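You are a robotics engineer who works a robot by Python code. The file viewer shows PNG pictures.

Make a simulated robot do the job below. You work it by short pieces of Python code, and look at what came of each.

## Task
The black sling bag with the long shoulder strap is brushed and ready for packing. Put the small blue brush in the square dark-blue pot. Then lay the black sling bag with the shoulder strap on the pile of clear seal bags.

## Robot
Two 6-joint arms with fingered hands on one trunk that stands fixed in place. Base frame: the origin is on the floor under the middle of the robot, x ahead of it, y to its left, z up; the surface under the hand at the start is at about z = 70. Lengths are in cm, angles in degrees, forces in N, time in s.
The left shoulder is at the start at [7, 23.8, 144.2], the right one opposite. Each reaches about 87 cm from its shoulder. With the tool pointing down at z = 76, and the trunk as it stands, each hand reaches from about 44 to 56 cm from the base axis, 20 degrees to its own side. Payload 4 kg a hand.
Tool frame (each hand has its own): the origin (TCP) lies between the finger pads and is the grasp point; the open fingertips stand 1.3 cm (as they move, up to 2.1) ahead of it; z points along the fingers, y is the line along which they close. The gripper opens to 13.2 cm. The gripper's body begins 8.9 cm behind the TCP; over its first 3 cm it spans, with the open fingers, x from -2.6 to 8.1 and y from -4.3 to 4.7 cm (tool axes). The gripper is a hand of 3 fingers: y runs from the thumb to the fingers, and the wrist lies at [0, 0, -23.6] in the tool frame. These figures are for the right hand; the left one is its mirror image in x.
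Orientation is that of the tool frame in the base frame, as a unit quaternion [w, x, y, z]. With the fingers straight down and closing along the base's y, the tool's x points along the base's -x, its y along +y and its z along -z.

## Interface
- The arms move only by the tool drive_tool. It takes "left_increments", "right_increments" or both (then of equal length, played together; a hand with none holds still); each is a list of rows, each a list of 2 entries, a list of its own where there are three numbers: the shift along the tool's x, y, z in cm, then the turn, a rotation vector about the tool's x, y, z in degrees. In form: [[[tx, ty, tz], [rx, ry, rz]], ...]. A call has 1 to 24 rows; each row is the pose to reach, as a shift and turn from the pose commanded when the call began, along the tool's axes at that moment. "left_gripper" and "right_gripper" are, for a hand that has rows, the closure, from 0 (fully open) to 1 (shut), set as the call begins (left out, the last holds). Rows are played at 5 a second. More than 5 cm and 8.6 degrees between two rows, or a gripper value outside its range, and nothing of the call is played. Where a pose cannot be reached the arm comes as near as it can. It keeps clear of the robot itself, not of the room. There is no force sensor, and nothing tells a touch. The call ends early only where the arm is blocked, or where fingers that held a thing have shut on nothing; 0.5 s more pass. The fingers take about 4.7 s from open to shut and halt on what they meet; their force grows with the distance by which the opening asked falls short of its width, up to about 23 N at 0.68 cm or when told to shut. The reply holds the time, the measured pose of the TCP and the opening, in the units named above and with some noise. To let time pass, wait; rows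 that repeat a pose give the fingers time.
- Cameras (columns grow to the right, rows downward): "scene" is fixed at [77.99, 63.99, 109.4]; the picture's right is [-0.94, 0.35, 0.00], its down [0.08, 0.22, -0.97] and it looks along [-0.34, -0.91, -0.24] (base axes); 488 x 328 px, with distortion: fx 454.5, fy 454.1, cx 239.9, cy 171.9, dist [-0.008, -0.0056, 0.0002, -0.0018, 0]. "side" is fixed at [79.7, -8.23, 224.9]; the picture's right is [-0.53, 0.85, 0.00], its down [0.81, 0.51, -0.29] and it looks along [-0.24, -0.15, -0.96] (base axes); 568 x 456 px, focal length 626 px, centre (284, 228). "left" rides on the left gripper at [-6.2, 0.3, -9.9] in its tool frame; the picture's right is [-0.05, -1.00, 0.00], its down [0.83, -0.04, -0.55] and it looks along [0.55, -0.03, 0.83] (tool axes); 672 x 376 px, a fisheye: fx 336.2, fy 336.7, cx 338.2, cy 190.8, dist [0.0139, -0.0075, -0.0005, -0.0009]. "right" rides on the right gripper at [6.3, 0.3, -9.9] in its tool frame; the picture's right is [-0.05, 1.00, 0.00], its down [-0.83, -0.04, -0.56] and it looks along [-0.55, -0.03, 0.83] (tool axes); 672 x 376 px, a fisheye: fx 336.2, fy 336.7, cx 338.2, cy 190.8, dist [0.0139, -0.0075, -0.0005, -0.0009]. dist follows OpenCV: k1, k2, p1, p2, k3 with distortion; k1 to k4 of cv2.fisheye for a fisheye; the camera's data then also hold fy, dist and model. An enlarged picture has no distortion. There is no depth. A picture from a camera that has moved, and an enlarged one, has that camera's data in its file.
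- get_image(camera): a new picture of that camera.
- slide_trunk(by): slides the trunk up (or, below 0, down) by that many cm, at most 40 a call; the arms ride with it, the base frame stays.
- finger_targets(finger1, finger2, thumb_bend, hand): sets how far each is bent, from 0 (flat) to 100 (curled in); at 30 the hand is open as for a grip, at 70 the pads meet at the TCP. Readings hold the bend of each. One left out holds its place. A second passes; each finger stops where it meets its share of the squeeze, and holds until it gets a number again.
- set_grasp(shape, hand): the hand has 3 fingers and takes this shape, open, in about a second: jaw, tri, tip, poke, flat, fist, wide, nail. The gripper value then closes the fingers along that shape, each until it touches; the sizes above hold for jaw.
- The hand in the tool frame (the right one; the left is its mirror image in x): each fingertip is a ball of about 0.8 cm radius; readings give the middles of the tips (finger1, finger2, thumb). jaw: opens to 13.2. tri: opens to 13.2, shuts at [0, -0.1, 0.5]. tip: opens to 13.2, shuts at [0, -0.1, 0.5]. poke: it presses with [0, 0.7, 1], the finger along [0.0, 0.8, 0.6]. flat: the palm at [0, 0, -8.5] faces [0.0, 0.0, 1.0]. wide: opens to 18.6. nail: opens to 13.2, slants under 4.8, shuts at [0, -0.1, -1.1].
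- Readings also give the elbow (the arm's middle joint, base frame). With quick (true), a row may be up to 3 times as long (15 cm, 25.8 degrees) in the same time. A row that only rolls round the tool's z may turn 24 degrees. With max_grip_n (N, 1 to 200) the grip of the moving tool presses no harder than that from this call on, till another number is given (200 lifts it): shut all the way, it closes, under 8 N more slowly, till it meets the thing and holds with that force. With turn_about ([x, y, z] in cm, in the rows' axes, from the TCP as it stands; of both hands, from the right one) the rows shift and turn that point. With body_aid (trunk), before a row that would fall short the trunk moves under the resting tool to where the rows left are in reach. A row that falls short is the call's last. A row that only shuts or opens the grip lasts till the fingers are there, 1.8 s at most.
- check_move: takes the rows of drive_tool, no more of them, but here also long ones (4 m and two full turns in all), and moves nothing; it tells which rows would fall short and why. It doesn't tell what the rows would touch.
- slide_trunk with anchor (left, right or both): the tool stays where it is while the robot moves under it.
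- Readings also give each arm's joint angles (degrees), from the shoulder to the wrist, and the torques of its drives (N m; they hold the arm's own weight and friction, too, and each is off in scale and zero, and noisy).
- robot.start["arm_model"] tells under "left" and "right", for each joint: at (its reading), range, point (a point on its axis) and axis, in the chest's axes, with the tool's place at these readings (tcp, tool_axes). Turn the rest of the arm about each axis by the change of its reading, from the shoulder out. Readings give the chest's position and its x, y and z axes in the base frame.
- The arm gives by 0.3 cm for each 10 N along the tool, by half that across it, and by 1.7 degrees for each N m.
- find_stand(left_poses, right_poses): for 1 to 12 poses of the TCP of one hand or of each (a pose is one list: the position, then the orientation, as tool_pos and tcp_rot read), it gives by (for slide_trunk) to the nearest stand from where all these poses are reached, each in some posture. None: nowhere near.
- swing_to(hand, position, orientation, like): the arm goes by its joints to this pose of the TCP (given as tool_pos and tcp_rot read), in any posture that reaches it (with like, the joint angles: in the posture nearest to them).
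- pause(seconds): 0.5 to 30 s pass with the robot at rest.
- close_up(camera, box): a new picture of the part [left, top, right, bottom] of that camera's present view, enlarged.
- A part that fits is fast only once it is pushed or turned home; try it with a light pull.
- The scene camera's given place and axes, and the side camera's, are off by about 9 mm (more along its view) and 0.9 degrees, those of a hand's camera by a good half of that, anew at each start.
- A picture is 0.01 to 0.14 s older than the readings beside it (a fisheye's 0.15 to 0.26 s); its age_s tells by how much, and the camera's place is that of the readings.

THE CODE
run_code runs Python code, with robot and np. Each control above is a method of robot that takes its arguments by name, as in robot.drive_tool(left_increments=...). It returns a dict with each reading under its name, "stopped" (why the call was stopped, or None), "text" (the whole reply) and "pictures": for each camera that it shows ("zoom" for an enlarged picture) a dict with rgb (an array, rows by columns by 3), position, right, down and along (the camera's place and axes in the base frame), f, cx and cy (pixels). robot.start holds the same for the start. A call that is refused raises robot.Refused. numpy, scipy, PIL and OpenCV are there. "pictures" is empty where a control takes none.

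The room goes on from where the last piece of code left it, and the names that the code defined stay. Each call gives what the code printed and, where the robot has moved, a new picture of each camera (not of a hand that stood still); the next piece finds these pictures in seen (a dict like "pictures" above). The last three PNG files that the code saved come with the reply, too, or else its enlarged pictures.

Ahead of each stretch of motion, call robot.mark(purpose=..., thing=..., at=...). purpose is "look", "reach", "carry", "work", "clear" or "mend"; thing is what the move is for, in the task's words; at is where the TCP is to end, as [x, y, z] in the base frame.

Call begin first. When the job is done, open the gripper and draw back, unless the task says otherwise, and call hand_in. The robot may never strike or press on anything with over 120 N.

Request:
begin()

```text
The code runs in /workdir/runs/start0.
t: 0.0
left_tool_pos: [54.48, 23.62, 104.0]
left_tcp_rot: [0.0, 0.0, 1.0, 0.0]
left_gripper_width: 13.16
left_shape: jaw
left_bend: [30.0, 30.0, 30.0]
left_fingertips: [[-1.22, 7.42, 0.45], [1.23, 7.42, 0.49], [0.05, -7.53, 0.42]]
left_joint angles: [27.4, 0.0, 0.0, 87.8, 0.0, -115.0, 90.0]
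left_joint torques: [13.19, 0.0, -0.67, 4.45, -0.16, 0.11, 0.05]
left_elbow: [24.5, 23.67, 117.13]
right_tool_pos: [37.33, -49.77, 104.04]
right_tcp_rot: [-0.001, 0.0, 1.0, 0.0]
right_gripper_width: 13.2
right_shape: jaw
right_bend: [30.0, 30.0, 30.0]
right_fingertips: [[1.16, 7.42, 0.49], [-1.19, 7.38, 0.49], [0.01, -7.47, 0.48]]
right_joint angles: [-24.4, 84.6, 0.0, 106.5, -102.4, 68.1, 107.7]
right_joint torques: [5.24, 11.94, -0.86, 1.21, 0.14, -0.08, -0.07]
right_elbow: [8.61, -55.35, 139.85]
trunk travel left (down, up): [-88.7, 5.3]
chest position: [0.42, -0.32, 144.18]
chest axes: [[1.0, 0.0002, -0.0022], [-0.0002, 1.0, 0.0011], [0.0022, -0.0011, 1.0]]
at 0 s; pictures: scene, right, left, side
```

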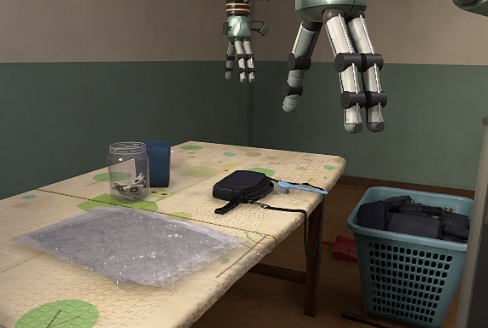

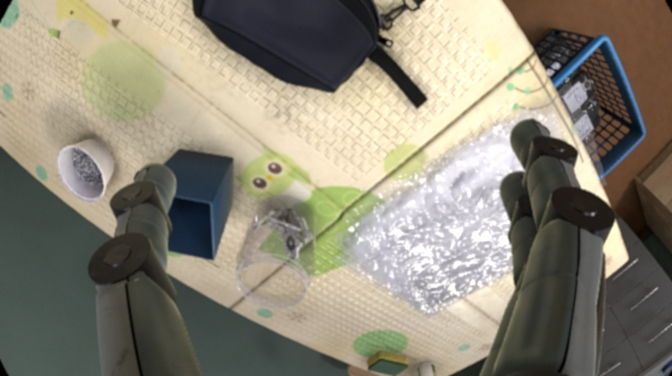

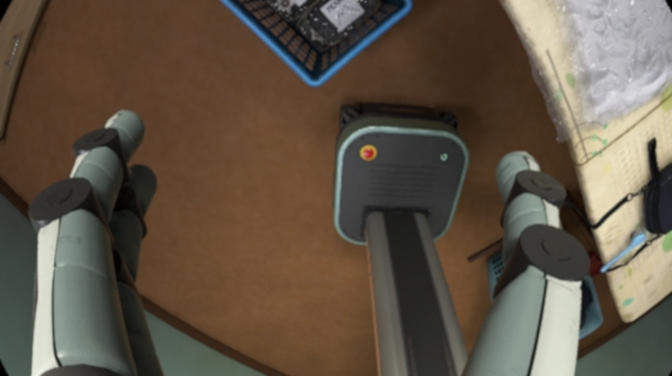

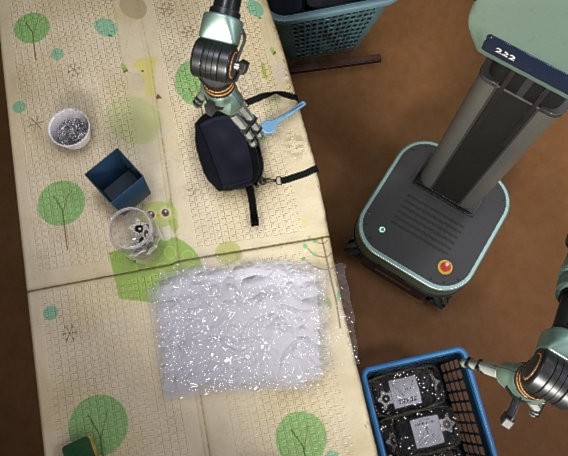

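```python
from PIL import Image
import cv2
print(robot.start.keys())
for k,p in robot.start['pictures'].items():
    print(k,{a:(b if a!='rgb' else b.shape) for a,b in p.items()})
print(robot.start['arm_model'])
def save(p,n): Image.fromarray(p['rgb']).save(n)
z1=robot.close_up(camera='side',box=[180,70,340,240])['pictures']['zoom']; save(z1,'z1.png')
z2=robot.close_up(camera='scene',box=[200,150,350,260])['pictures']['zoom']; save(z2,'z2.png')
z3=robot.close_up(camera='left',box=[520,130,672,330])['pictures']['zoom']; save(z3,'z3.png')
for z in (z1,z2,z3): print({a:(b if a!='rgb' else b.shape) for a,b in z.items()})
```

```text
dict_keys(['stopped', 'text', 't', 'left_tool_pos', 'left_tcp_rot', 'left_gripper_width', 'left_shape', 'left_bend', 'left_fingertips', 'left_joint angles', 'left_joint torques', 'left_elbow', 'right_tool_pos', 'right_tcp_rot', 'right_gripper_width', 'right_shape', 'right_bend', 'right_fingertips', 'right_joint angles', 'right_joint torques', 'right_elbow', 'trunk travel left (down, up)', 'chest position', 'chest axes', 'pictures', 'arm_model'])
scene {'position': array([ 77.99,  63.99, 109.4 ]), 'right': array([-0.9364,  0.3508,  0.    ]), 'down': array([ 0.0836,  0.2232, -0.9712]), 'along': array([-0.3407, -0.9094, -0.2384]), 'f': 454.5, 'cx': 239.9, 'cy': 171.9, 'fy': 454.1, 'dist': array([-0.008 , -0.0056,  0.0002, -0.0018,  0.    ]), 'model': 'radial', 'age_s': 0.026, 'rgb': (328, 488, 3)}
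right {'position': array([ 31.09, -49.46, 113.97]), 'right': array([0.0521, 0.9987, 0.0024]), 'down': array([ 0.8325, -0.0447,  0.5523]), 'along': array([ 0.5516, -0.0268, -0.8337]), 'f': 336.2, 'cx': 338.2, 'cy': 190.8, 'fy': 336.7, 'dist': array([ 0.0139, -0.0075, -0.0005, -0.0009]), 'model': 'fisheye', 'age_s': 0.229, 'rgb': (376, 672, 3)}
left {'position': array([ 60.72,  23.99, 113.95]), 'right': array([ 0.0494, -0.9987, -0.002 ]), 'down': array([-0.8315, -0.0423,  0.5539]), 'along': array([-0.5533, -0.0256, -0.8326]), 'f': 336.2, 'cx': 338.2, 'cy': 190.8, 'fy': 336.7, 'dist': array([ 0.0139, -0.0075, -0.0005, -0.0009]), 'model': 'fisheye', 'age_s': 0.231, 'rgb': (376, 672, 3)}
side {'position': array([ 79.7 ,  -8.23, 224.9 ]), 'right': array([-0.5308,  0.8475,  0.    ]), 'down': array([ 0.8123,  0.5087, -0.2851]), 'along': array([-0.2416, -0.1513, -0.9585]), 'f': 626.4, 'cx': 284.0, 'cy': 228.0, 'age_s': 0.029, 'rgb': (456, 568, 3)}
{'left': {'at': [27.35, 0.03, 0.0, 87.78, 0.03, -114.99, 90.0], 'range': [[-66.0, 170.0], [-23.0, 147.0], [0.0, 0.0], [2.0, 144.0], [-164.0, 164.0], [-115.0, 115.0], [-172.0, 172.0]], 'point': [[6.68, 16.95, 0.04], [6.68, 23.93, 0.03], [11.12, 23.93, -8.5], [24.13, 23.92, -27.03], [34.53, 23.92, -25.42], [53.93, 23.93, -16.27], [53.96, 23.93, -21.77]], 'axis': [[0.0, -1.0, 0.0011], [0.8872, 0.0005, 0.4615], [0.0, 0.0, 0.0], [0.0003, -1.0, 0.0006], [-0.9043, -0.0005, -0.4268], [0.0, -1.0, 0.0011], [-0.0048, 0.0011, 1.0]], 'slides': [False, False, False, False, False, False, False], 'tcp': [54.05, 23.91, -39.9], 'tool_axes': [[-1.0, -0.0001, -0.0048], [-0.0001, 1.0, -0.0011], [0.0048, -0.0011, -1.0]]}, 'right': {'at': [-24.4, 84.63, 0.0, 106.47, -102.39, 68.11, 107.69], 'range': [[-66.0, 170.0], [-23.0, 147.0], [0.0, 0.0], [2.0, 144.0], [-164.0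, 164.0], [-115.0, 115.0], [-172.0, 172.0]], 'point': [[6.68, -16.62, 0.08], [6.68, -23.6, 0.09], [6.31, -33.18, -0.72], [8.18, -55.52, -3.84], [17.77, -55.53, -8.17], [36.76, -49.49, -16.12], [36.78, -49.49, -21.62]], 'axis': [[0.0, -1.0, 0.0011], [-0.9116, 0.0005, 0.4111], [0.0, 0.0, 0.0], [0.4093, -0.0925, 0.9077], [0.8851, 0.2818, -0.3704], [-0.3042, 0.9526, -0.0021], [0.0031, -0.0012, -1.0]], 'slides': [False, False, False, False, False, False, False], 'tcp': [36.83, -49.52, -39.75], 'tool_axes': [[-1.0, -0.0003, -0.0031], [-0.0003, 1.0, -0.0012], [0.0031, -0.0012, -1.0]]}}
{'position': array([ 79.7 ,  -8.23, 224.9 ]), 'right': array([-0.5308,  0.8475,  0.    ]), 'down': array([ 0.8123,  0.5087, -0.2851]), 'along': array([-0.2416, -0.1513, -0.9585]), 'f': 1680.3, 'cx': 348.4, 'cy': 423.8, 'age_s': 0.029, 'rgb': (456, 568, 3)}
{'position': array([ 77.99,  63.99, 109.4 ]), 'right': array([-0.9364,  0.3508,  0.    ]), 'down': array([ 0.0836,  0.2232, -0.9712]), 'along': array([-0.3407, -0.9094, -0.2384]), 'f': 1350.0, 'cx': 139.2, 'cy': 65.1, 'age_s': 0.026, 'rgb': (327, 488, 3)}
{'position': array([ 60.72,  23.99, 113.95]), 'right': array([ 0.0494, -0.9987, -0.002 ]), 'down': array([-0.8315, -0.0423,  0.5539]), 'along': array([-0.5533, -0.0256, -0.8326]), 'f': 615.7, 'cx': -370.1, 'cy': 205.4, 'age_s': 0.231, 'rgb': (672, 672, 3)}
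at 0 s; pictures: z1.png, z2.png, z3.png
```

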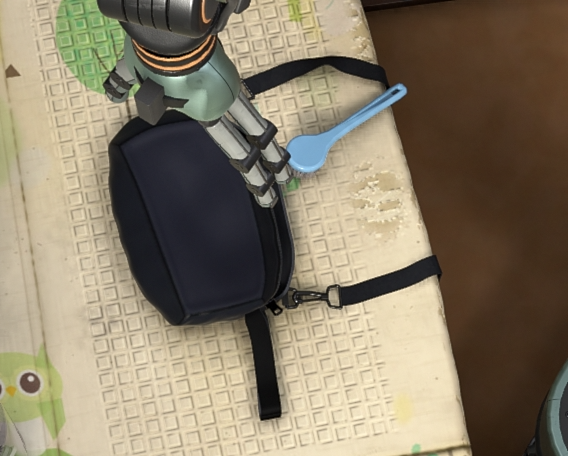

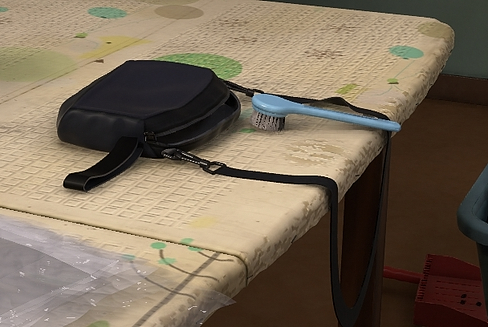

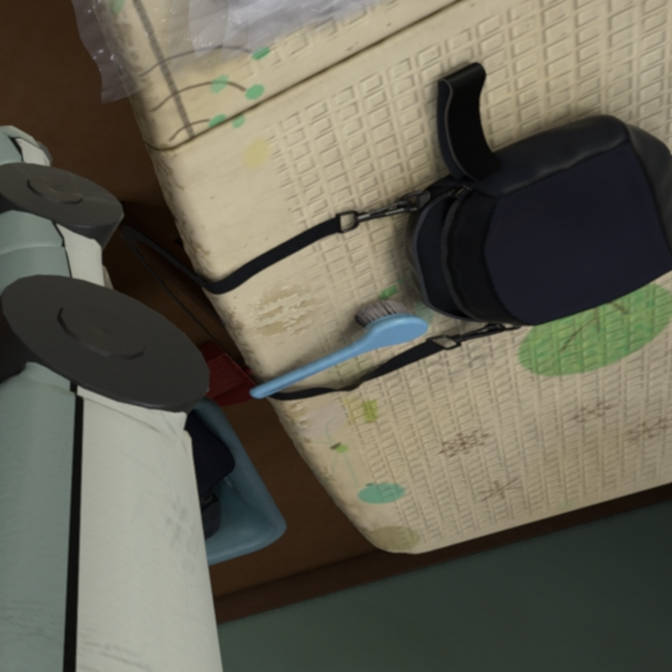

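```python
z4=robot.close_up(camera='side',box=[245,85,325,150])['pictures']['zoom']; save(z4,'z4.png')
z5=robot.close_up(camera='scene',box=[260,165,340,219])['pictures']['zoom']; save(z5,'z5.png')
z6=robot.close_up(camera='left',box=[585,215,665,295])['pictures']['zoom']; save(z6,'z6.png')
for z in (z4,z5,z6): print({a:(b if a!='rgb' else b.shape) for a,b in z.items()})
```

```text
{'position': array([ 79.7 ,  -8.23, 224.9 ]), 'right': array([-0.5308,  0.8475,  0.    ]), 'down': array([ 0.8123,  0.5087, -0.2851]), 'along': array([-0.2416, -0.1513, -0.9585]), 'f': 4394.6, 'cx': 277.0, 'cy': 1003.2, 'age_s': 0.029, 'rgb': (456, 568, 3)}
{'position': array([ 77.99,  63.99, 109.4 ]), 'right': array([-0.9364,  0.3508,  0.    ]), 'down': array([ 0.0836,  0.2232, -0.9712]), 'along': array([-0.3407, -0.9094, -0.2384]), 'f': 2751.1, 'cx': -120.5, 'cy': 41.7, 'age_s': 0.026, 'rgb': (327, 488, 3)}
{'position': array([ 60.72,  23.99, 113.95]), 'right': array([ 0.0494, -0.9987, -0.002 ]), 'down': array([-0.8315, -0.0423,  0.5539]), 'along': array([-0.5533, -0.0256, -0.8326]), 'f': 1054.8, 'cx': -946.9, 'cy': 31.6, 'age_s': 0.231, 'rgb': (672, 672, 3)}
at 0 s; pictures: z4.png, z5.png, z6.png
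```

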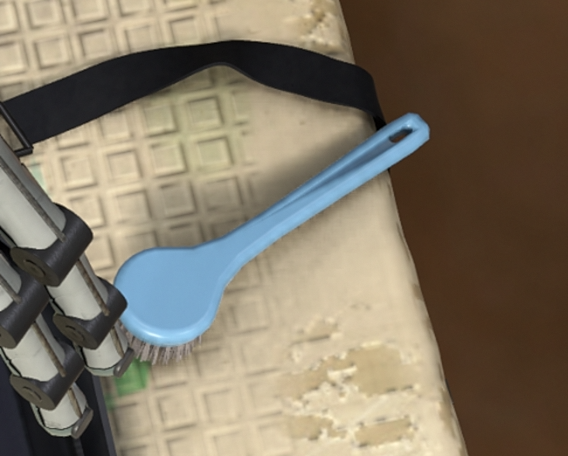

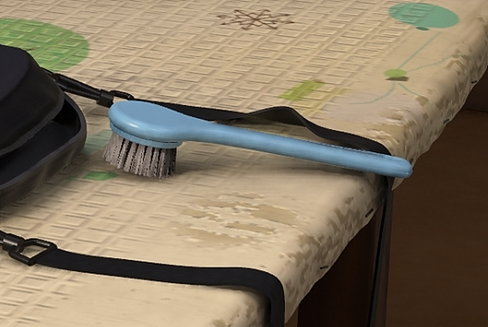

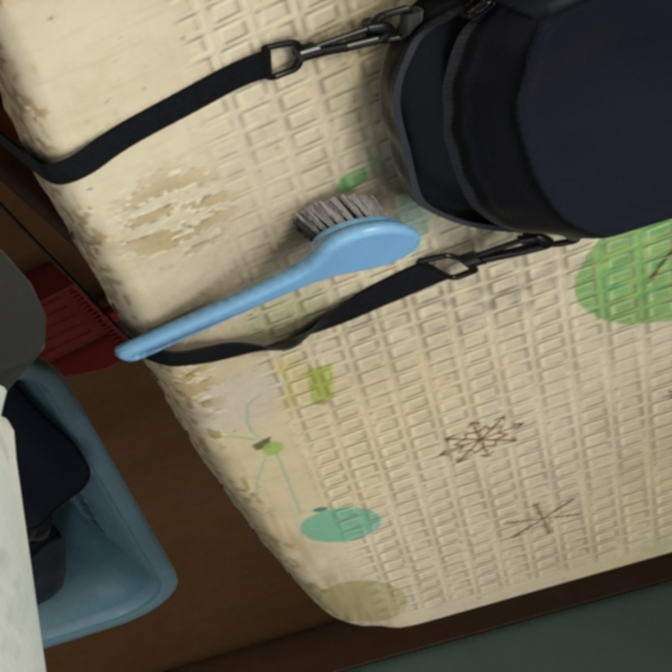

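```python
z7=robot.close_up(camera='side',box=[40,100,200,270])['pictures']['zoom']; save(z7,'z7.png')
z8=robot.close_up(camera='scene',box=[90,125,210,206])['pictures']['zoom']; save(z8,'z8.png')
z9=robot.close_up(camera='right',box=[120,120,320,320])['pictures']['zoom']; save(z9,'z9.png')
for z in (z7,z8,z9): print({a:(b if a!='rgb' else b.shape) for a,b in z.items()})
```

```text
{'position': array([ 79.7 ,  -8.23, 224.9 ]), 'right': array([-0.5308,  0.8475,  0.    ]), 'down': array([ 0.8123,  0.5087, -0.2851]), 'along': array([-0.2416, -0.1513, -0.9585]), 'f': 1680.3, 'cx': 723.9, 'cy': 343.3, 'age_s': 0.029, 'rgb': (456, 568, 3)}
{'position': array([ 77.99,  63.99, 109.4 ]), 'right': array([-0.9364,  0.3508,  0.    ]), 'down': array([ 0.0836,  0.2232, -0.9712]), 'along': array([-0.3407, -0.9094, -0.2384]), 'f': 1836.0, 'cx': 606.7, 'cy': 189.5, 'age_s': 0.026, 'rgb': (327, 488, 3)}
{'position': array([ 31.09, -49.46, 113.97]), 'right': array([0.0521, 0.9987, 0.0024]), 'down': array([ 0.8325, -0.0447,  0.5523]), 'along': array([ 0.5516, -0.0268, -0.8337]), 'f': 899.1, 'cx': 720.8, 'cy': 234.6, 'age_s': 0.229, 'rgb': (672, 672, 3)}
at 0 s; pictures: z7.png, z8.png, z9.png
```

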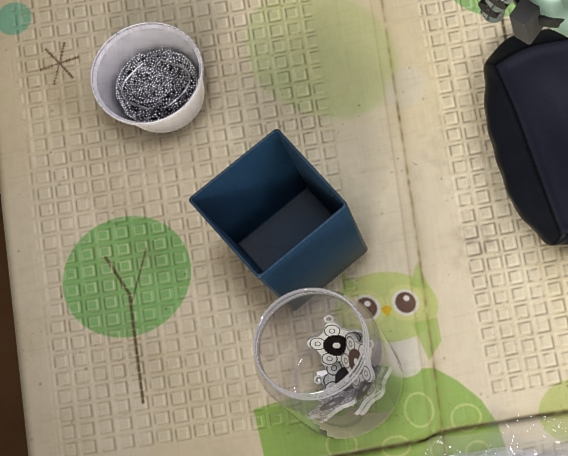

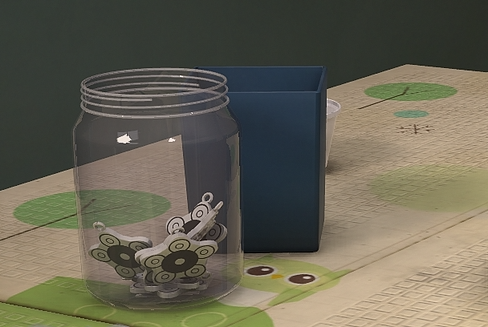

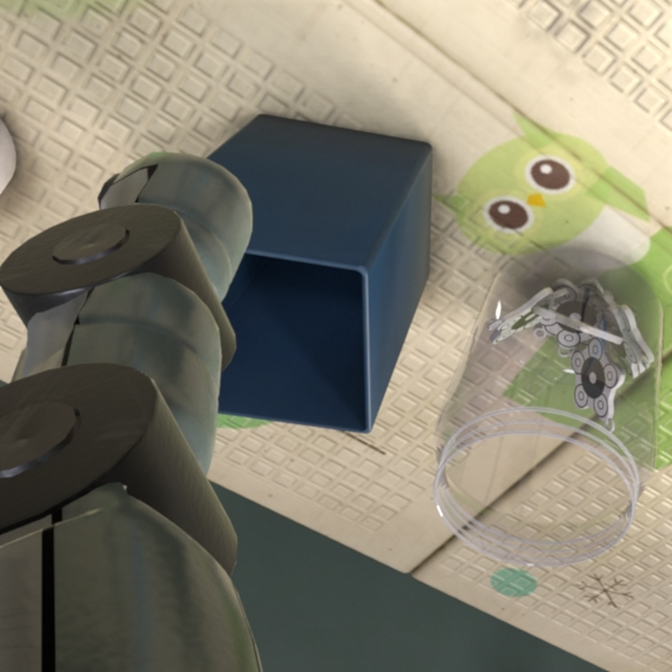

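```python
from scipy.spatial.transform import Rotation as Rot
np.set_printoptions(precision=2,suppress=True)
def ray(p,u,v):
    m=p.get('model')
    fy=p.get('fy',p['f'])
    K=np.array([[p['f'],0,p['cx']],[0,fy,p['cy']],[0,0,1.]])
    pt=np.array([[[u,v]]],float)
    if m=='fisheye': x,y=cv2.fisheye.undistortPoints(pt,K,np.array(p['dist'],float))[0,0]
    elif m=='radial': x,y=cv2.undistortPoints(pt,K,np.array(p['dist'],float))[0,0]
    else: x,y=(u-p['cx'])/p['f'],(v-p['cy'])/fy
    d=x*np.array(p['right'])+y*np.array(p['down'])+np.array(p['along'])
    return np.array(p['position'],float),d/np.linalg.norm(d)
def proj(p,X):
    X=np.atleast_2d(np.array(X,float))-p['position']
    c=np.stack([X@p['right'],X@p['down'],X@p['along']],1)
    m=p.get('model'); fy=p.get('fy',p['f'])
    K=np.array([[p['f'],0,p['cx']],[0,fy,p['cy']],[0,0,1.]])
    if m=='fisheye':
        r=np.hypot(c[:,0],c[:,1]); th=np.arctan2(r,c[:,2]); k=p['dist']
        td=th*(1+k[0]*th**2+k[1]*th**4+k[2]*th**6+k[3]*th**8)
        s=td/np.maximum(r,1e-9)
        return np.stack([p['f']*c[:,0]*s+p['cx'],fy*c[:,1]*s+p['cy']],1)
    if m=='radial':
        return cv2.projectPoints(c,np.zeros(3),np.zeros(3),K,np.array(p['dist'],float))[0][:,0]
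    return np.stack([p['f']*c[:,0]/c[:,2]+p['cx'],fy*c[:,1]/c[:,2]+p['cy']],1)
def tri(*obs):
    A=np.zeros((3,3));b=np.zeros(3);R=[]
    for p,u,v in obs:
        o,d=ray(p,u,v);M=np.eye(3)-np.outer(d,d);A+=M;b+=M@o;R.append((o,M))
    X=np.linalg.solve(A,b)
    return X,np.array([np.linalg.norm(M@(X-o)) for o,M in R])
def onz(p,u,v,z):
    o,d=ray(p,u,v);return o+d*(z-o[2])/d[2]
print('B',tri((z7,345,204),(z9,365,270),(z8,321,92)))
print('Bb',tri((z7,367,251),(z9,431,146),(z8,318,251)))
print('C',tri((z7,260,276),(z9,370,431)))
print('A',tri((z7,276,130),(z8,326,67)))
print('eye1',tri((z7,405,302),(z9,550,175),(z8,302,278)))
print('eye2',tri((z7,368,307),(z9,507,214),(z8,259,271)))
print('tip',tri((z4,424,123),(z5,410,168),(z6,118,352)))
print('head',tri((z4,165,293),(z5,145,112),(z6,375,243)))
print('dot',tri((z4,130,377),(z5,100,175),(z6,353,180)))
print('ring',tri((z1,334,296),(z2,215,167),(z3,348,221)))
print('loopend',tri((z1,271,418),(z2,73,186),(z3,460,72)))
```

```text
B (array([ 51.49, -65.34,  84.66]), array([0.55, 0.54, 0.07]))
Bb (array([ 52.  , -65.79,  72.77]), array([0.46, 0.37, 0.18]))
C (array([ 60.87, -67.83,  84.31]), array([0.58, 0.58]))
A (array([ 48.92, -75.42,  84.66]), array([0.12, 0.12]))
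eye1 (array([ 54.25, -59.92,  72.54]), array([0.4 , 0.29, 0.27]))
eye2 (array([ 56.63, -62.65,  72.51]), array([0.47, 0.29, 0.42]))
tip (array([  8.73, -46.8 ,  70.53]), array([1.2 , 1.11, 1.83]))
head (array([ 21.47, -50.48,  73.62]), array([1.26, 1.1 , 1.95]))
dot (array([ 23.82, -50.45,  70.81]), array([1.06, 1.01, 1.75]))
ring (array([ 31.76, -40.43,  71.09]), array([1.07, 0.98, 1.78]))
loopend (array([ 45.57, -38.63,  71.6 ]), array([1.09, 0.93, 1.75]))
at 0 s; pictures: none, as the robot has not moved
```

```python
P0=robot.start['pictures']
tiles={}
def cu(c,b): return robot.close_up(camera=c,box=b)['pictures']['zoom']
tiles['side']=[cu('side',[x,y,x+190,y+152]) for x in (0,185) for y in (0,150,300)]
tiles['scene']=[cu('scene',[x,y,x+122,y+82]) for x in (0,118,236) for y in (135,205,245)]
tiles['right']=[cu('right',[x,y,x+190,y+190]) for x in (30,200,370,470) for y in (0,185)]
tiles['left']=[cu('left',[512,y,672,y+160]) for y in (0,90,190)]
XR=(-10,110);YR=(-110,20);RES=0.1
def ortho(ps,z,XR=XR,YR=YR,RES=RES):
    xs=np.arange(XR[0],XR[1],RES);ys=np.arange(YR[1],YR[0],-RES)
    X,Y=np.meshgrid(xs,ys);Pts=np.stack([X.ravel(),Y.ravel(),np.full(X.size,z)],1)
    out=np.zeros(X.shape+(3,),np.uint8)
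    for p in ps:
        uv=proj(p,Pts).astype(np.float32).reshape(X.shape+(2,))
        dep=((Pts-p['position'])@p['along']).reshape(X.shape)
        h,w=p['rgb'].shape[:2]
        m=(uv[...,0]>0)&(uv[...,0]<w-1)&(uv[...,1]>0)&(uv[...,1]<h-1)&(dep>0)
        im=cv2.remap(p['rgb'],uv[...,0]-0.5,uv[...,1]-0.5,cv2.INTER_LINEAR)
        out[m]=im[m]
    return out
O={k:ortho(v,71.) for k,v in tiles.items()}
Image.fromarray(np.vstack([np.hstack([O['side'],O['scene']]),np.hstack([O['right'],O['left']])])).resize((1600,1733)).save('o.png')
```

```text
at 0 s; pictures: o.png
```

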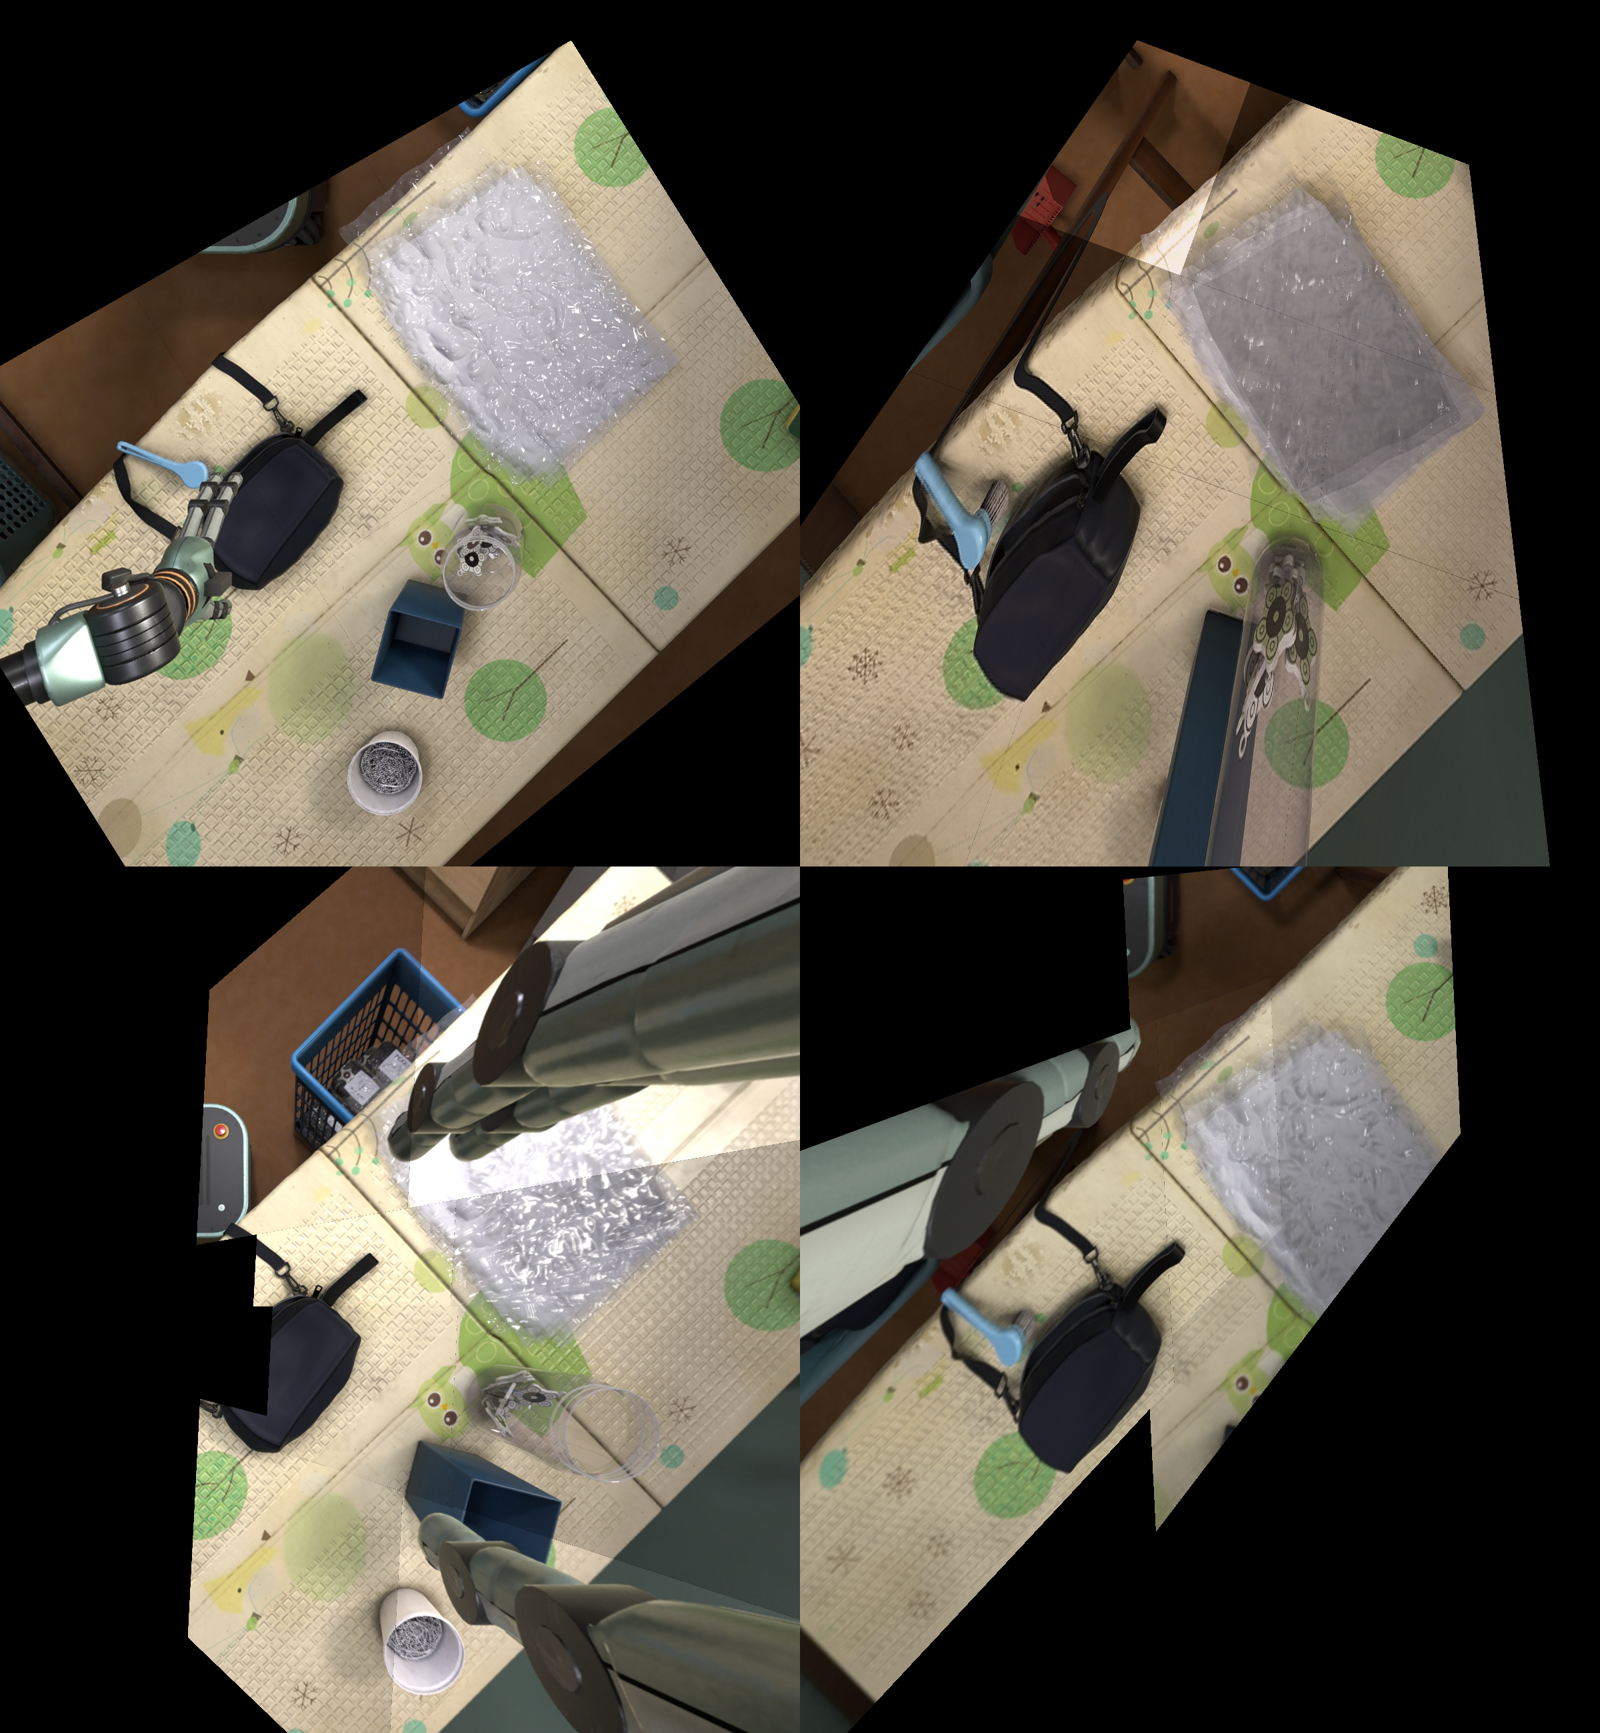

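```python
def Rq(q): return Rot.from_quat([q[1],q[2],q[3],q[0]])
def qR(R):
    q=R.as_quat(); return [float(q[3]),float(q[0]),float(q[1]),float(q[2])]
S=robot.start
tipsW={h:np.array(S[h+'_tool_pos'])+Rq(S[h+'_tcp_rot']).apply(np.array(S[h+'_fingertips'])) for h in('left','right')}
ims=[];FZ={}
for c in('side','scene'):
    for h in('right','left'):
        uv=proj(P0[c],tipsW[h]);m=uv.mean(0);r=max(np.abs(uv-m).max()+22,40)
        H,W=P0[c]['rgb'].shape[:2]
        b=[max(0,m[0]-r),max(0,m[1]-r*.7),min(W,m[0]+r),min(H,m[1]+r*.7)]
        z=cu(c,[int(a) for a in b]);FZ[c,h]=z
        im=np.zeros((456,568,3),np.uint8);im[:z['rgb'].shape[0],:z['rgb'].shape[1]]=z['rgb']
        pp=proj(z,tipsW[h]);print(c,h,pp)
        for q,t in zip(pp,tipsW[h]):
            rr=0.8*z['f']/((t-z['position'])@z['along'])
            cv2.circle(im,(int(q[0]),int(q[1])),int(rr),(255,0,0),1)
        ims.append(im)
Image.fromarray(np.vstack([np.hstack(ims[:2]),np.hstack(ims[2:])])).save('f.png')
ims=[]
for h in('right','left'):
    im=P0[h]['rgb'].copy()
    for q,t in zip(proj(P0[h],tipsW[h]),tipsW[h]):
        print(h,q)
        cv2.circle(im,(int(q[0]),int(q[1])),int(0.8*336/np.linalg.norm(t-P0[h]['position'])),(255,0,0),1)
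    ims.append(im)
Image.fromarray(np.vstack(ims)).resize((1344,1504)).save('f2.png')
```

```text
side right [[393.01 262.9 ]
 [364.04 303.14]
 [106.86 124.16]]
side left [[407.64 322.56]
 [432.84 270.53]
 [100.79 100.43]]
scene right [[310.12 168.69]
 [257.81 169.78]
 [172.45 153.64]]
scene left [[288.25 187.32]
 [365.37 184.03]
 [ 83.11 126.42]]
right [531.43 142.21]
right [517.81 193.52]
right [154.37 185.48]
left [146.01 140.89]
left [159.83 193.95]
left [524.71 186.38]
at 0 s; pictures: f.png, f2.png
```

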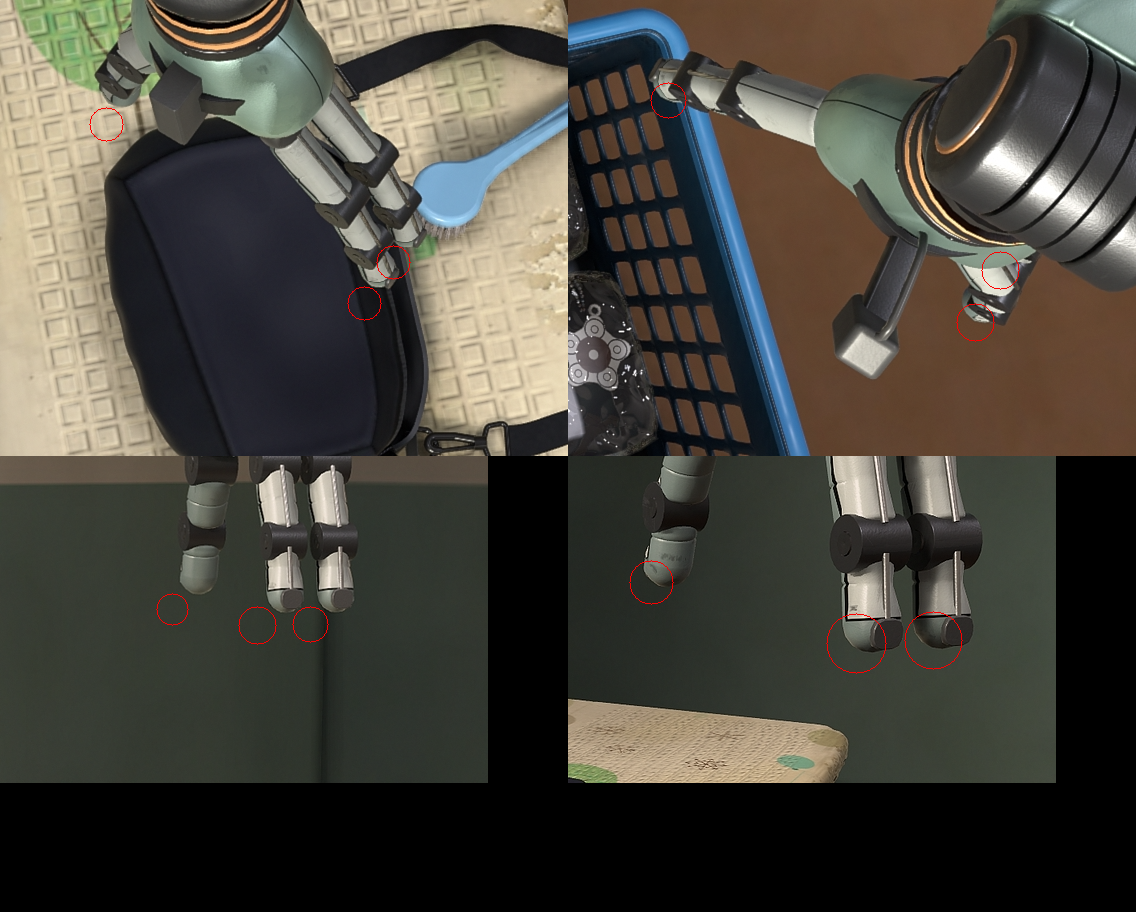

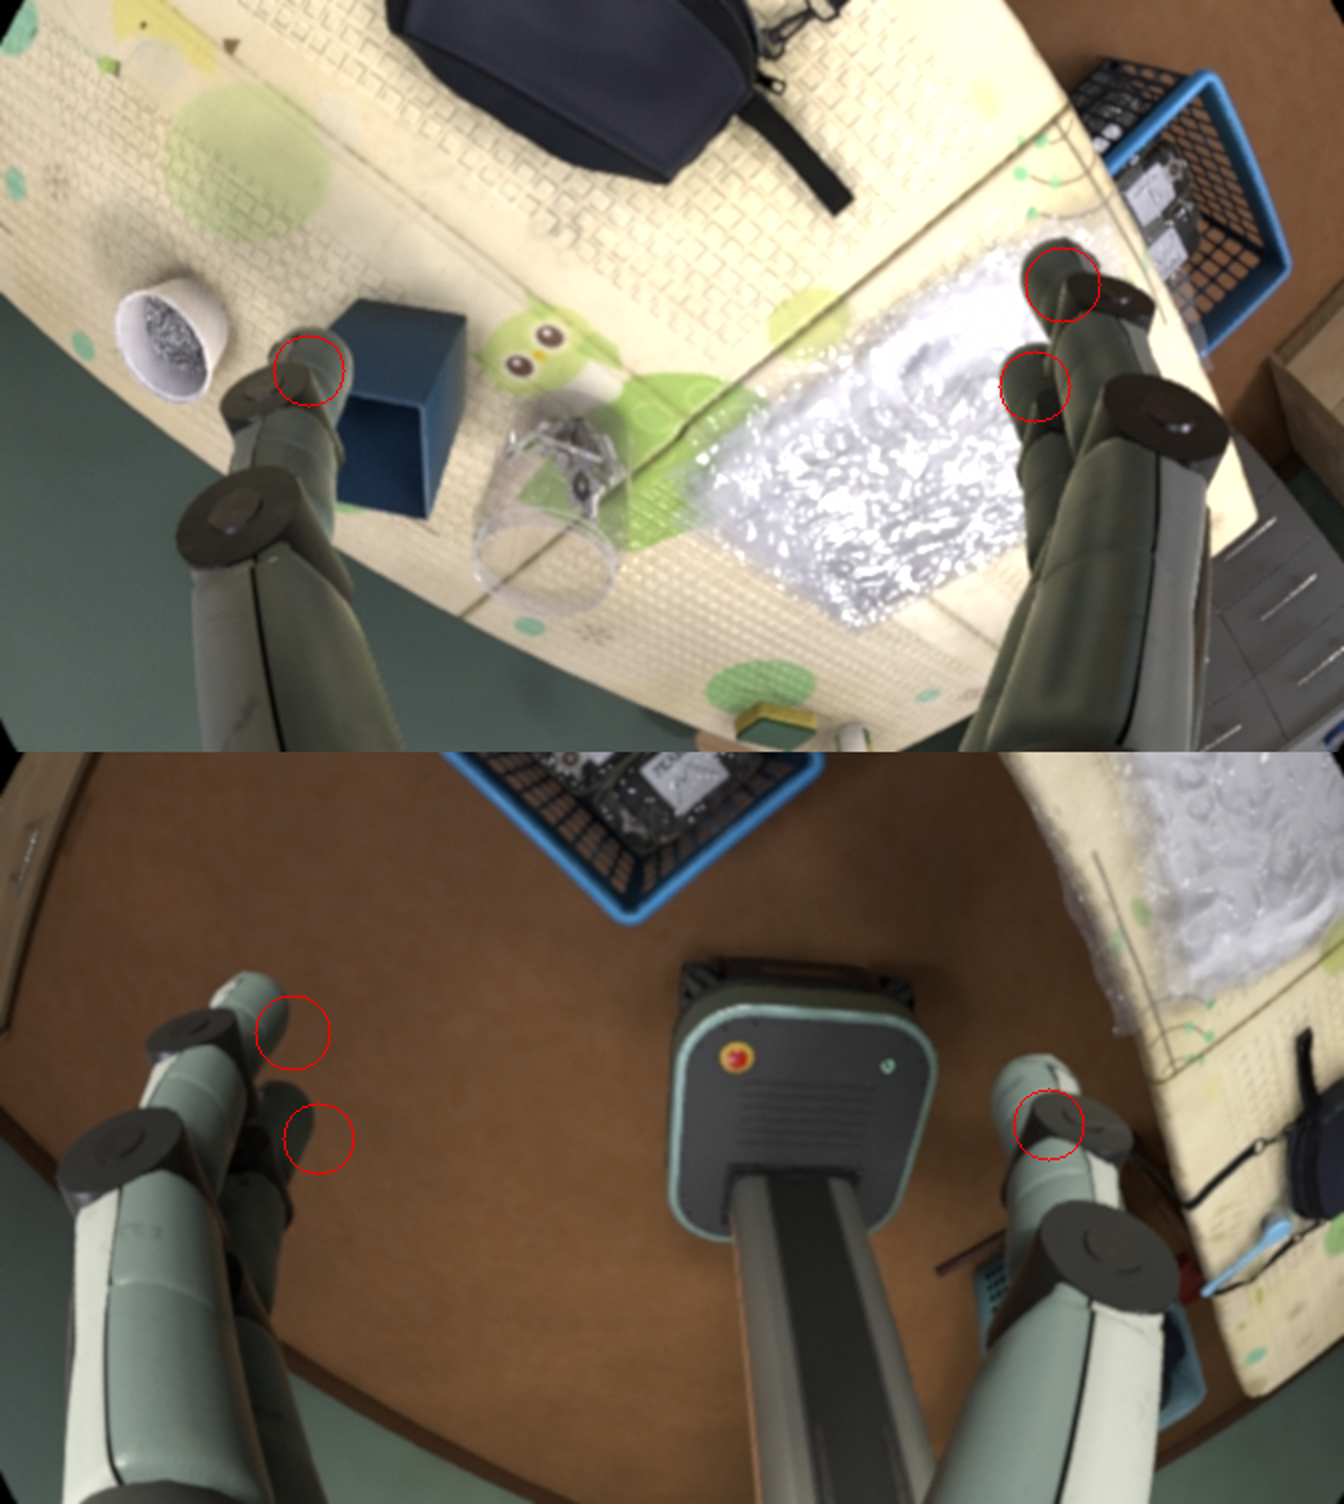

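```python
from scipy.optimize import least_squares
off={'side':(0,0),'scene':(800,0),'right':(0,866.5),'left':(800,866.5)}
F=[dict(side=(425,538),scene=(1226,561),right=(434,1401),left=(1244,1384)),
dict(side=(348,303),scene=(1148,314),right=(357,1170),left=(1165,1163)),
dict(side=(666,598),scene=(1472,636),right=(672,1456)),
dict(side=(677,550),scene=(1482,585),right=(682,1409)),
dict(side=(222,732),scene=(1017,767),right=(240,1590)),
dict(side=(250,676),scene=(1046,707),right=(266,1536)),
dict(side=(108,709),scene=(904,737),left=(938,1546)),
dict(side=(90,771),scene=(883,804),left=(922,1604)),
dict(side=(198,418),scene=(997,432),left=(1022,1266)),
dict(side=(617,150),scene=(1418,160),left=(1428,1005)),
dict(side=(288,840),right=(305,1695)),
dict(side=(236,764),scene=(1032,802),right=(253,1621)),
dict(side=(103,542),left=(930,1387)),
dict(side=(313,327),scene=(1112,339),right=(322,1193),left=(1131,1182))]
def g(im): 
    a=cv2.GaussianBlur(im.astype(np.float32),(0,0),1.5); return a
obs=[] # (cam, pic, u,v, point index, sigma_px)
pts=[];planar=[]
G={k:g(v) for k,v in O.items()}
for f in F:
    s=np.round(np.array(f['side'])*1.5).astype(int);r=24
    T=G['side'][s[1]-r:s[1]+r+1,s[0]-r:s[0]+r+1]
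    i=len(pts);pts.append([XR[0]+s[0]*RES,YR[1]-s[1]*RES,71]);planar.append(True);line=[]
    for c,q in f.items():
        q=np.round((np.array(q)-off[c])*1.5).astype(int);w=r+10
        M=cv2.matchTemplate(G[c][q[1]-w:q[1]+w+1,q[0]-w:q[0]+w+1],T,cv2.TM_CCOEFF_NORMED)
        _,mx,_,l=cv2.minMaxLoc(M);d=np.array(l)-10
        if mx<0.5 or np.abs(d).max()>8: d=d*0
        q2=q+d;line.append((c,round(mx,2),tuple(d)))
        X=[XR[0]+q2[0]*RES,YR[1]-q2[1]*RES,71]
        u,v=proj(P0[c],X)[0];obs.append((c,P0[c],u,v,i,0.5))
    print(line)
def addpt(L,pl=False):
    i=len(pts);pts.append(list(tri(*[(p,u,v) for c,p,u,v,s in L])[0]));planar.append(pl)
    for c,p,u,v,s in L: obs.append((c,p,u,v,i,s))
    return i
iB=addpt([('side',z7,345,204,2),('right',z9,365,270,2),('scene',z8,321,92,2)])
iC=addpt([('side',z7,260,276,2),('right',z9,370,431,2)])
iA=addpt([('side',z7,276,130,2),('scene',z8,326,67,2)])
iT=addpt([('side',z4,424,123,5),('scene',z5,410,168,4),('left',z6,118,352,4)])
known=[]
for (c,h),L in {('side','right'):[(408,232),(378,272),(119,91)],('side','left'):[(412,304),None,(100,80)],('scene','right'):[(333,138),(284,138),(199,120)],('scene','left'):[(304,165),(375,162),(100,106)]}.items():
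    for uv,X in zip(L,tipsW[h]):
        if uv: known.append((c,FZ[c,h],uv[0],uv[1],X,5))
for h,L in {'right':[(530,138),(517,189),(155,185)],'left':[(124.5,129.5),(138.5,183),(518,173)]}.items():
    for uv,X in zip(L,tipsW[h]): known.append((h,P0[h],uv[0],uv[1],X,4))
CN=['side','scene','right','left']
def corr(p,d):
    A=np.stack([p['right'],p['down'],p['along']],1)
    B=A@Rot.from_rotvec(np.radians(d[3:])).as_matrix()
    q=dict(p);q['position']=p['position']+A@d[:3];q['right'],q['down'],q['along']=B.T
    return q
def BA():
    def res(x):
        D={c:x[6*i:6*i+6] for i,c in enumerate(CN)};zt=x[24];X=x[25:].reshape(-1,3);r=[]
        for c,p,u,v,i,s in obs: r+=list((proj(corr(p,D[c]),X[i])[0]-[u,v])/s)
        for c,p,u,v,Y,s in known: r+=list((proj(corr(p,D[c]),Y)[0]-[u,v])/s)
        for c in CN:
            r+=list(D[c]/(np.array([.8,.8,1.4,.7,.7,.7]) if c in('side','scene') else np.array([.4,.4,.6,.45,.45,.45])))
        r+=[(X[i,2]-zt)/0.08 for i in range(len(X)) if planar[i]]
        return np.array(r)
    x0=np.r_[np.zeros(24),71,np.array(pts).ravel()]
    s=least_squares(res,x0,loss='soft_l1')
    cov=np.linalg.inv(s.jac.T@s.jac)
    print('cost',s.cost,len(s.fun),'zt',s.x[24],np.sqrt(cov[24,24]))
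    D={c:s.x[6*i:6*i+6] for i,c in enumerate(CN)};print(D)
    return D,s.x[24],s.x[25:].reshape(-1,3),s
D,ZT,XP,sol=BA()
print(XP[[iB,iC,iA,iT]])
print(sol.fun[:2*(len(obs)+len(known))].reshape(-1,2).T)
```

```text
[('side', 1.0, (np.int64(0), np.int64(0))), ('scene', 0.94, (np.int64(-1), np.int64(5))), ('right', 0.99, (np.int64(1), np.int64(-2))), ('left', 0.97, (np.int64(-2), np.int64(-1)))]
[('side', 1.0, (np.int64(0), np.int64(0))), ('scene', 0.93, (np.int64(2), np.int64(-2))), ('right', 0.99, (np.int64(-2), np.int64(1))), ('left', 0.87, (np.int64(0), np.int64(0)))]
[('side', 1.0, (np.int64(0), np.int64(0))), ('scene', 0.95, (np.int64(1), np.int64(1))), ('right', 0.97, (np.int64(0), np.int64(1)))]
[('side', 1.0, (np.int64(0), np.int64(0))), ('scene', 0.85, (np.int64(2), np.int64(-1))), ('right', 0.96, (np.int64(1), np.int64(0)))]
[('side', 1.0, (np.int64(0), np.int64(0))), ('scene', 0.97, (np.int64(0), np.int64(0))), ('right', 0.99, (np.int64(-1), np.int64(1)))]
[('side', 1.0, (np.int64(0), np.int64(0))), ('scene', 0.94, (np.int64(1), np.int64(1))), ('right', 0.99, (np.int64(0), np.int64(0)))]
[('side', 1.0, (np.int64(0), np.int64(0))), ('scene', 0.87, (np.int64(0), np.int64(1))), ('left', 0.93, (np.int64(1), np.int64(1)))]
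[('side', 1.0, (np.int64(0), np.int64(0))), ('scene', 0.67, (np.int64(2), np.int64(0))), ('left', 0.79, (np.int64(0), np.int64(1)))]
[('side', 1.0, (np.int64(0), np.int64(0))), ('scene', 0.93, (np.int64(2), np.int64(0))), ('left', 0.95, (np.int64(-2), np.int64(2)))]
[('side', 1.0, (np.int64(0), np.int64(0))), ('scene', 0.77, (np.int64(-1), np.int64(5))), ('left', 0.65, (np.int64(1), np.int64(-1)))]
[('side', 1.0, (np.int64(0), np.int64(0))), ('right', 0.96, (np.int64(-1), np.int64(-1)))]
[('side', 1.0, (np.int64(0), np.int64(0))), ('scene', 0.97, (np.int64(-1), np.int64(0))), ('right', 0.99, (np.int64(0), np.int64(0)))]
[('side', 1.0, (np.int64(0), np.int64(0))), ('left', 0.97, (np.int64(2), np.int64(-2)))]
[('side', 1.0, (np.int64(0), np.int64(0))), ('scene', 0.95, (np.int64(3), np.int64(0))), ('right', 0.94, (np.int64(1), np.int64(1))), ('left', 0.97, (np.int64(1), np.int64(-5)))]
cost 19.2678284269137 178 zt 70.2039438602615 0.1465936017455364
{'side': array([ 0.34,  0.  ,  0.29, -0.58, -0.34, -0.51]), 'scene': array([-0.66,  0.56, -1.7 , -0.52, -0.08, -0.79]), 'right': array([ 0.03,  0.11, -0.14,  0.11, -0.19,  0.1 ]), 'left': array([ 0.56,  0.36,  0.59, -0.28,  0.3 ,  0.12])}
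[[ 52.8  -65.98  82.64]
 [ 62.44 -68.41  82.63]
 [ 50.33 -75.71  82.59]
 [  9.51 -46.63  70.11]]
[[-0.14  0.7   0.11  0.36 -0.44  0.09 -0.08 -8.01 -0.35  0.62  0.19 -0.12
   0.18  0.09 -0.12 -0.27  0.09 -0.25 -0.11  0.04 -0.03 -0.1  -0.09  0.17
  -0.24  0.05  0.03  0.12  0.09  0.23 -0.43  0.26  0.19 -0.1   0.03  0.06
  -0.07 -0.05  0.11  0.17  0.1  -0.06  0.05  0.7  -0.2  -0.69  0.22 -0.16
   0.22 -0.28 -0.13  0.11  0.3  -0.39 -0.28  0.26 -0.29  1.08  0.54  0.03
  -0.14 -0.43  0.15  0.26 -0.06 -0.08  0.41  0.03  0.31  0.19]
 [-0.05 -0.13  0.12 -0.16 -0.36 -2.05  0.06 -0.58  0.23 -0.12  0.13  0.12
  -0.2   0.   -0.06  0.08 -0.14  0.14  0.03 -0.2   0.01  0.08  0.09 -0.18
   0.25 -0.06  0.1  -0.26 -0.02 -0.71  1.11  0.17 -0.05  0.14  0.04  0.15
   0.03  0.16  0.3   0.28 -0.57 -0.13 -0.2   0.25 -0.25 -0.31  0.22  0.02
  -0.24  0.04  0.28  0.64  1.02 -0.2  -0.17 -0.35  0.36  0.12  0.23  0.3
   0.59 -0.16  0.07  0.01  0.51  0.53 -0.31 -0.12  0.28  0.51]]
at 0 s; pictures: none, as the robot has not moved
```

```python
def C(c,p): return corr(p,D[c])
s4,s5,s6=C('side',z4),C('scene',z5),C('left',z6)
s1,s2,s3=C('side',z1),C('scene',z2),C('left',z3)
print('tip',tri((s4,424,123),(s5,410,168),(s6,118,352)))
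print('head',tri((s4,165,293),(s5,145,112),(s6,375,243)))
print('headend',tri((s4,124,320),(s5,109,112),(s6,420,236)))
print('neck',tri((s4,245,241),(s5,215,133),(s6,298,277)))
print('mid',tri((s4,330,187),(s5,310,150),(s6,212,315)))
print('brist',tri((s5,141,160),(s6,340,213)))
def grid(im,XR,YR,RES,step=5):
    im=im.copy()
    for x in np.arange(np.ceil(XR[0]/step)*step,XR[1],step):
        u=int((x-XR[0])/RES);cv2.line(im,(u,0),(u,im.shape[0]),(255,80,80),1);cv2.putText(im,'%g'%x,(u+2,12),0,0.45,(255,0,255),1)
    for y in np.arange(np.ceil(YR[0]/step)*step,YR[1],step):
        v=int((YR[1]-y)/RES);cv2.line(im,(0,v),(im.shape[1],v),(255,80,80),1);cv2.putText(im,'%g'%y,(2,v-2),0,0.45,(255,0,255),1)
    return im
xr,yr=(0,100),(-85,10)
Image.fromarray(grid(ortho([C('side',t) for t in tiles['side']],70.2,xr,yr,0.08),xr,yr,0.08,10)).save('o.png')
za=cu('scene',[205,160,285,220]);zb=cu('scene',[270,185,370,275]);zc=cu('right',[180,0,440,130]);zd=cu('left',[625,150,672,240])
def br(im,gm=0.55): return (255*(im/255.)**gm).astype(np.uint8)
Image.fromarray(br(np.hstack([za['rgb'],zb['rgb']]))).resize((1464,490)).save('a.png')
print(zc['rgb'].shape,zd['rgb'].shape)
Image.fromarray(br(np.vstack([zc['rgb'],zd['rgb']]))).save('b.png')
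```

```text
tip (array([  9.55, -46.63,  70.09]), array([0.1 , 0.14, 0.2 ]))
head (array([ 22.22, -50.38,  73.03]), array([0.2 , 0.12, 0.26]))
headend (array([ 23.81, -51.01,  73.34]), array([0.07, 0.22, 0.27]))
neck (array([ 18.67, -49.37,  72.12]), array([0.45, 0.22, 0.23]))
mid (array([ 14.41, -48.03,  71.22]), array([0.22, 0.04, 0.25]))
brist (array([ 22.45, -50.49,  70.71]), array([0.14, 0.14]))
(672, 672, 3) (672, 672, 3)
at 0 s; pictures: o.png, a.png, b.png
```

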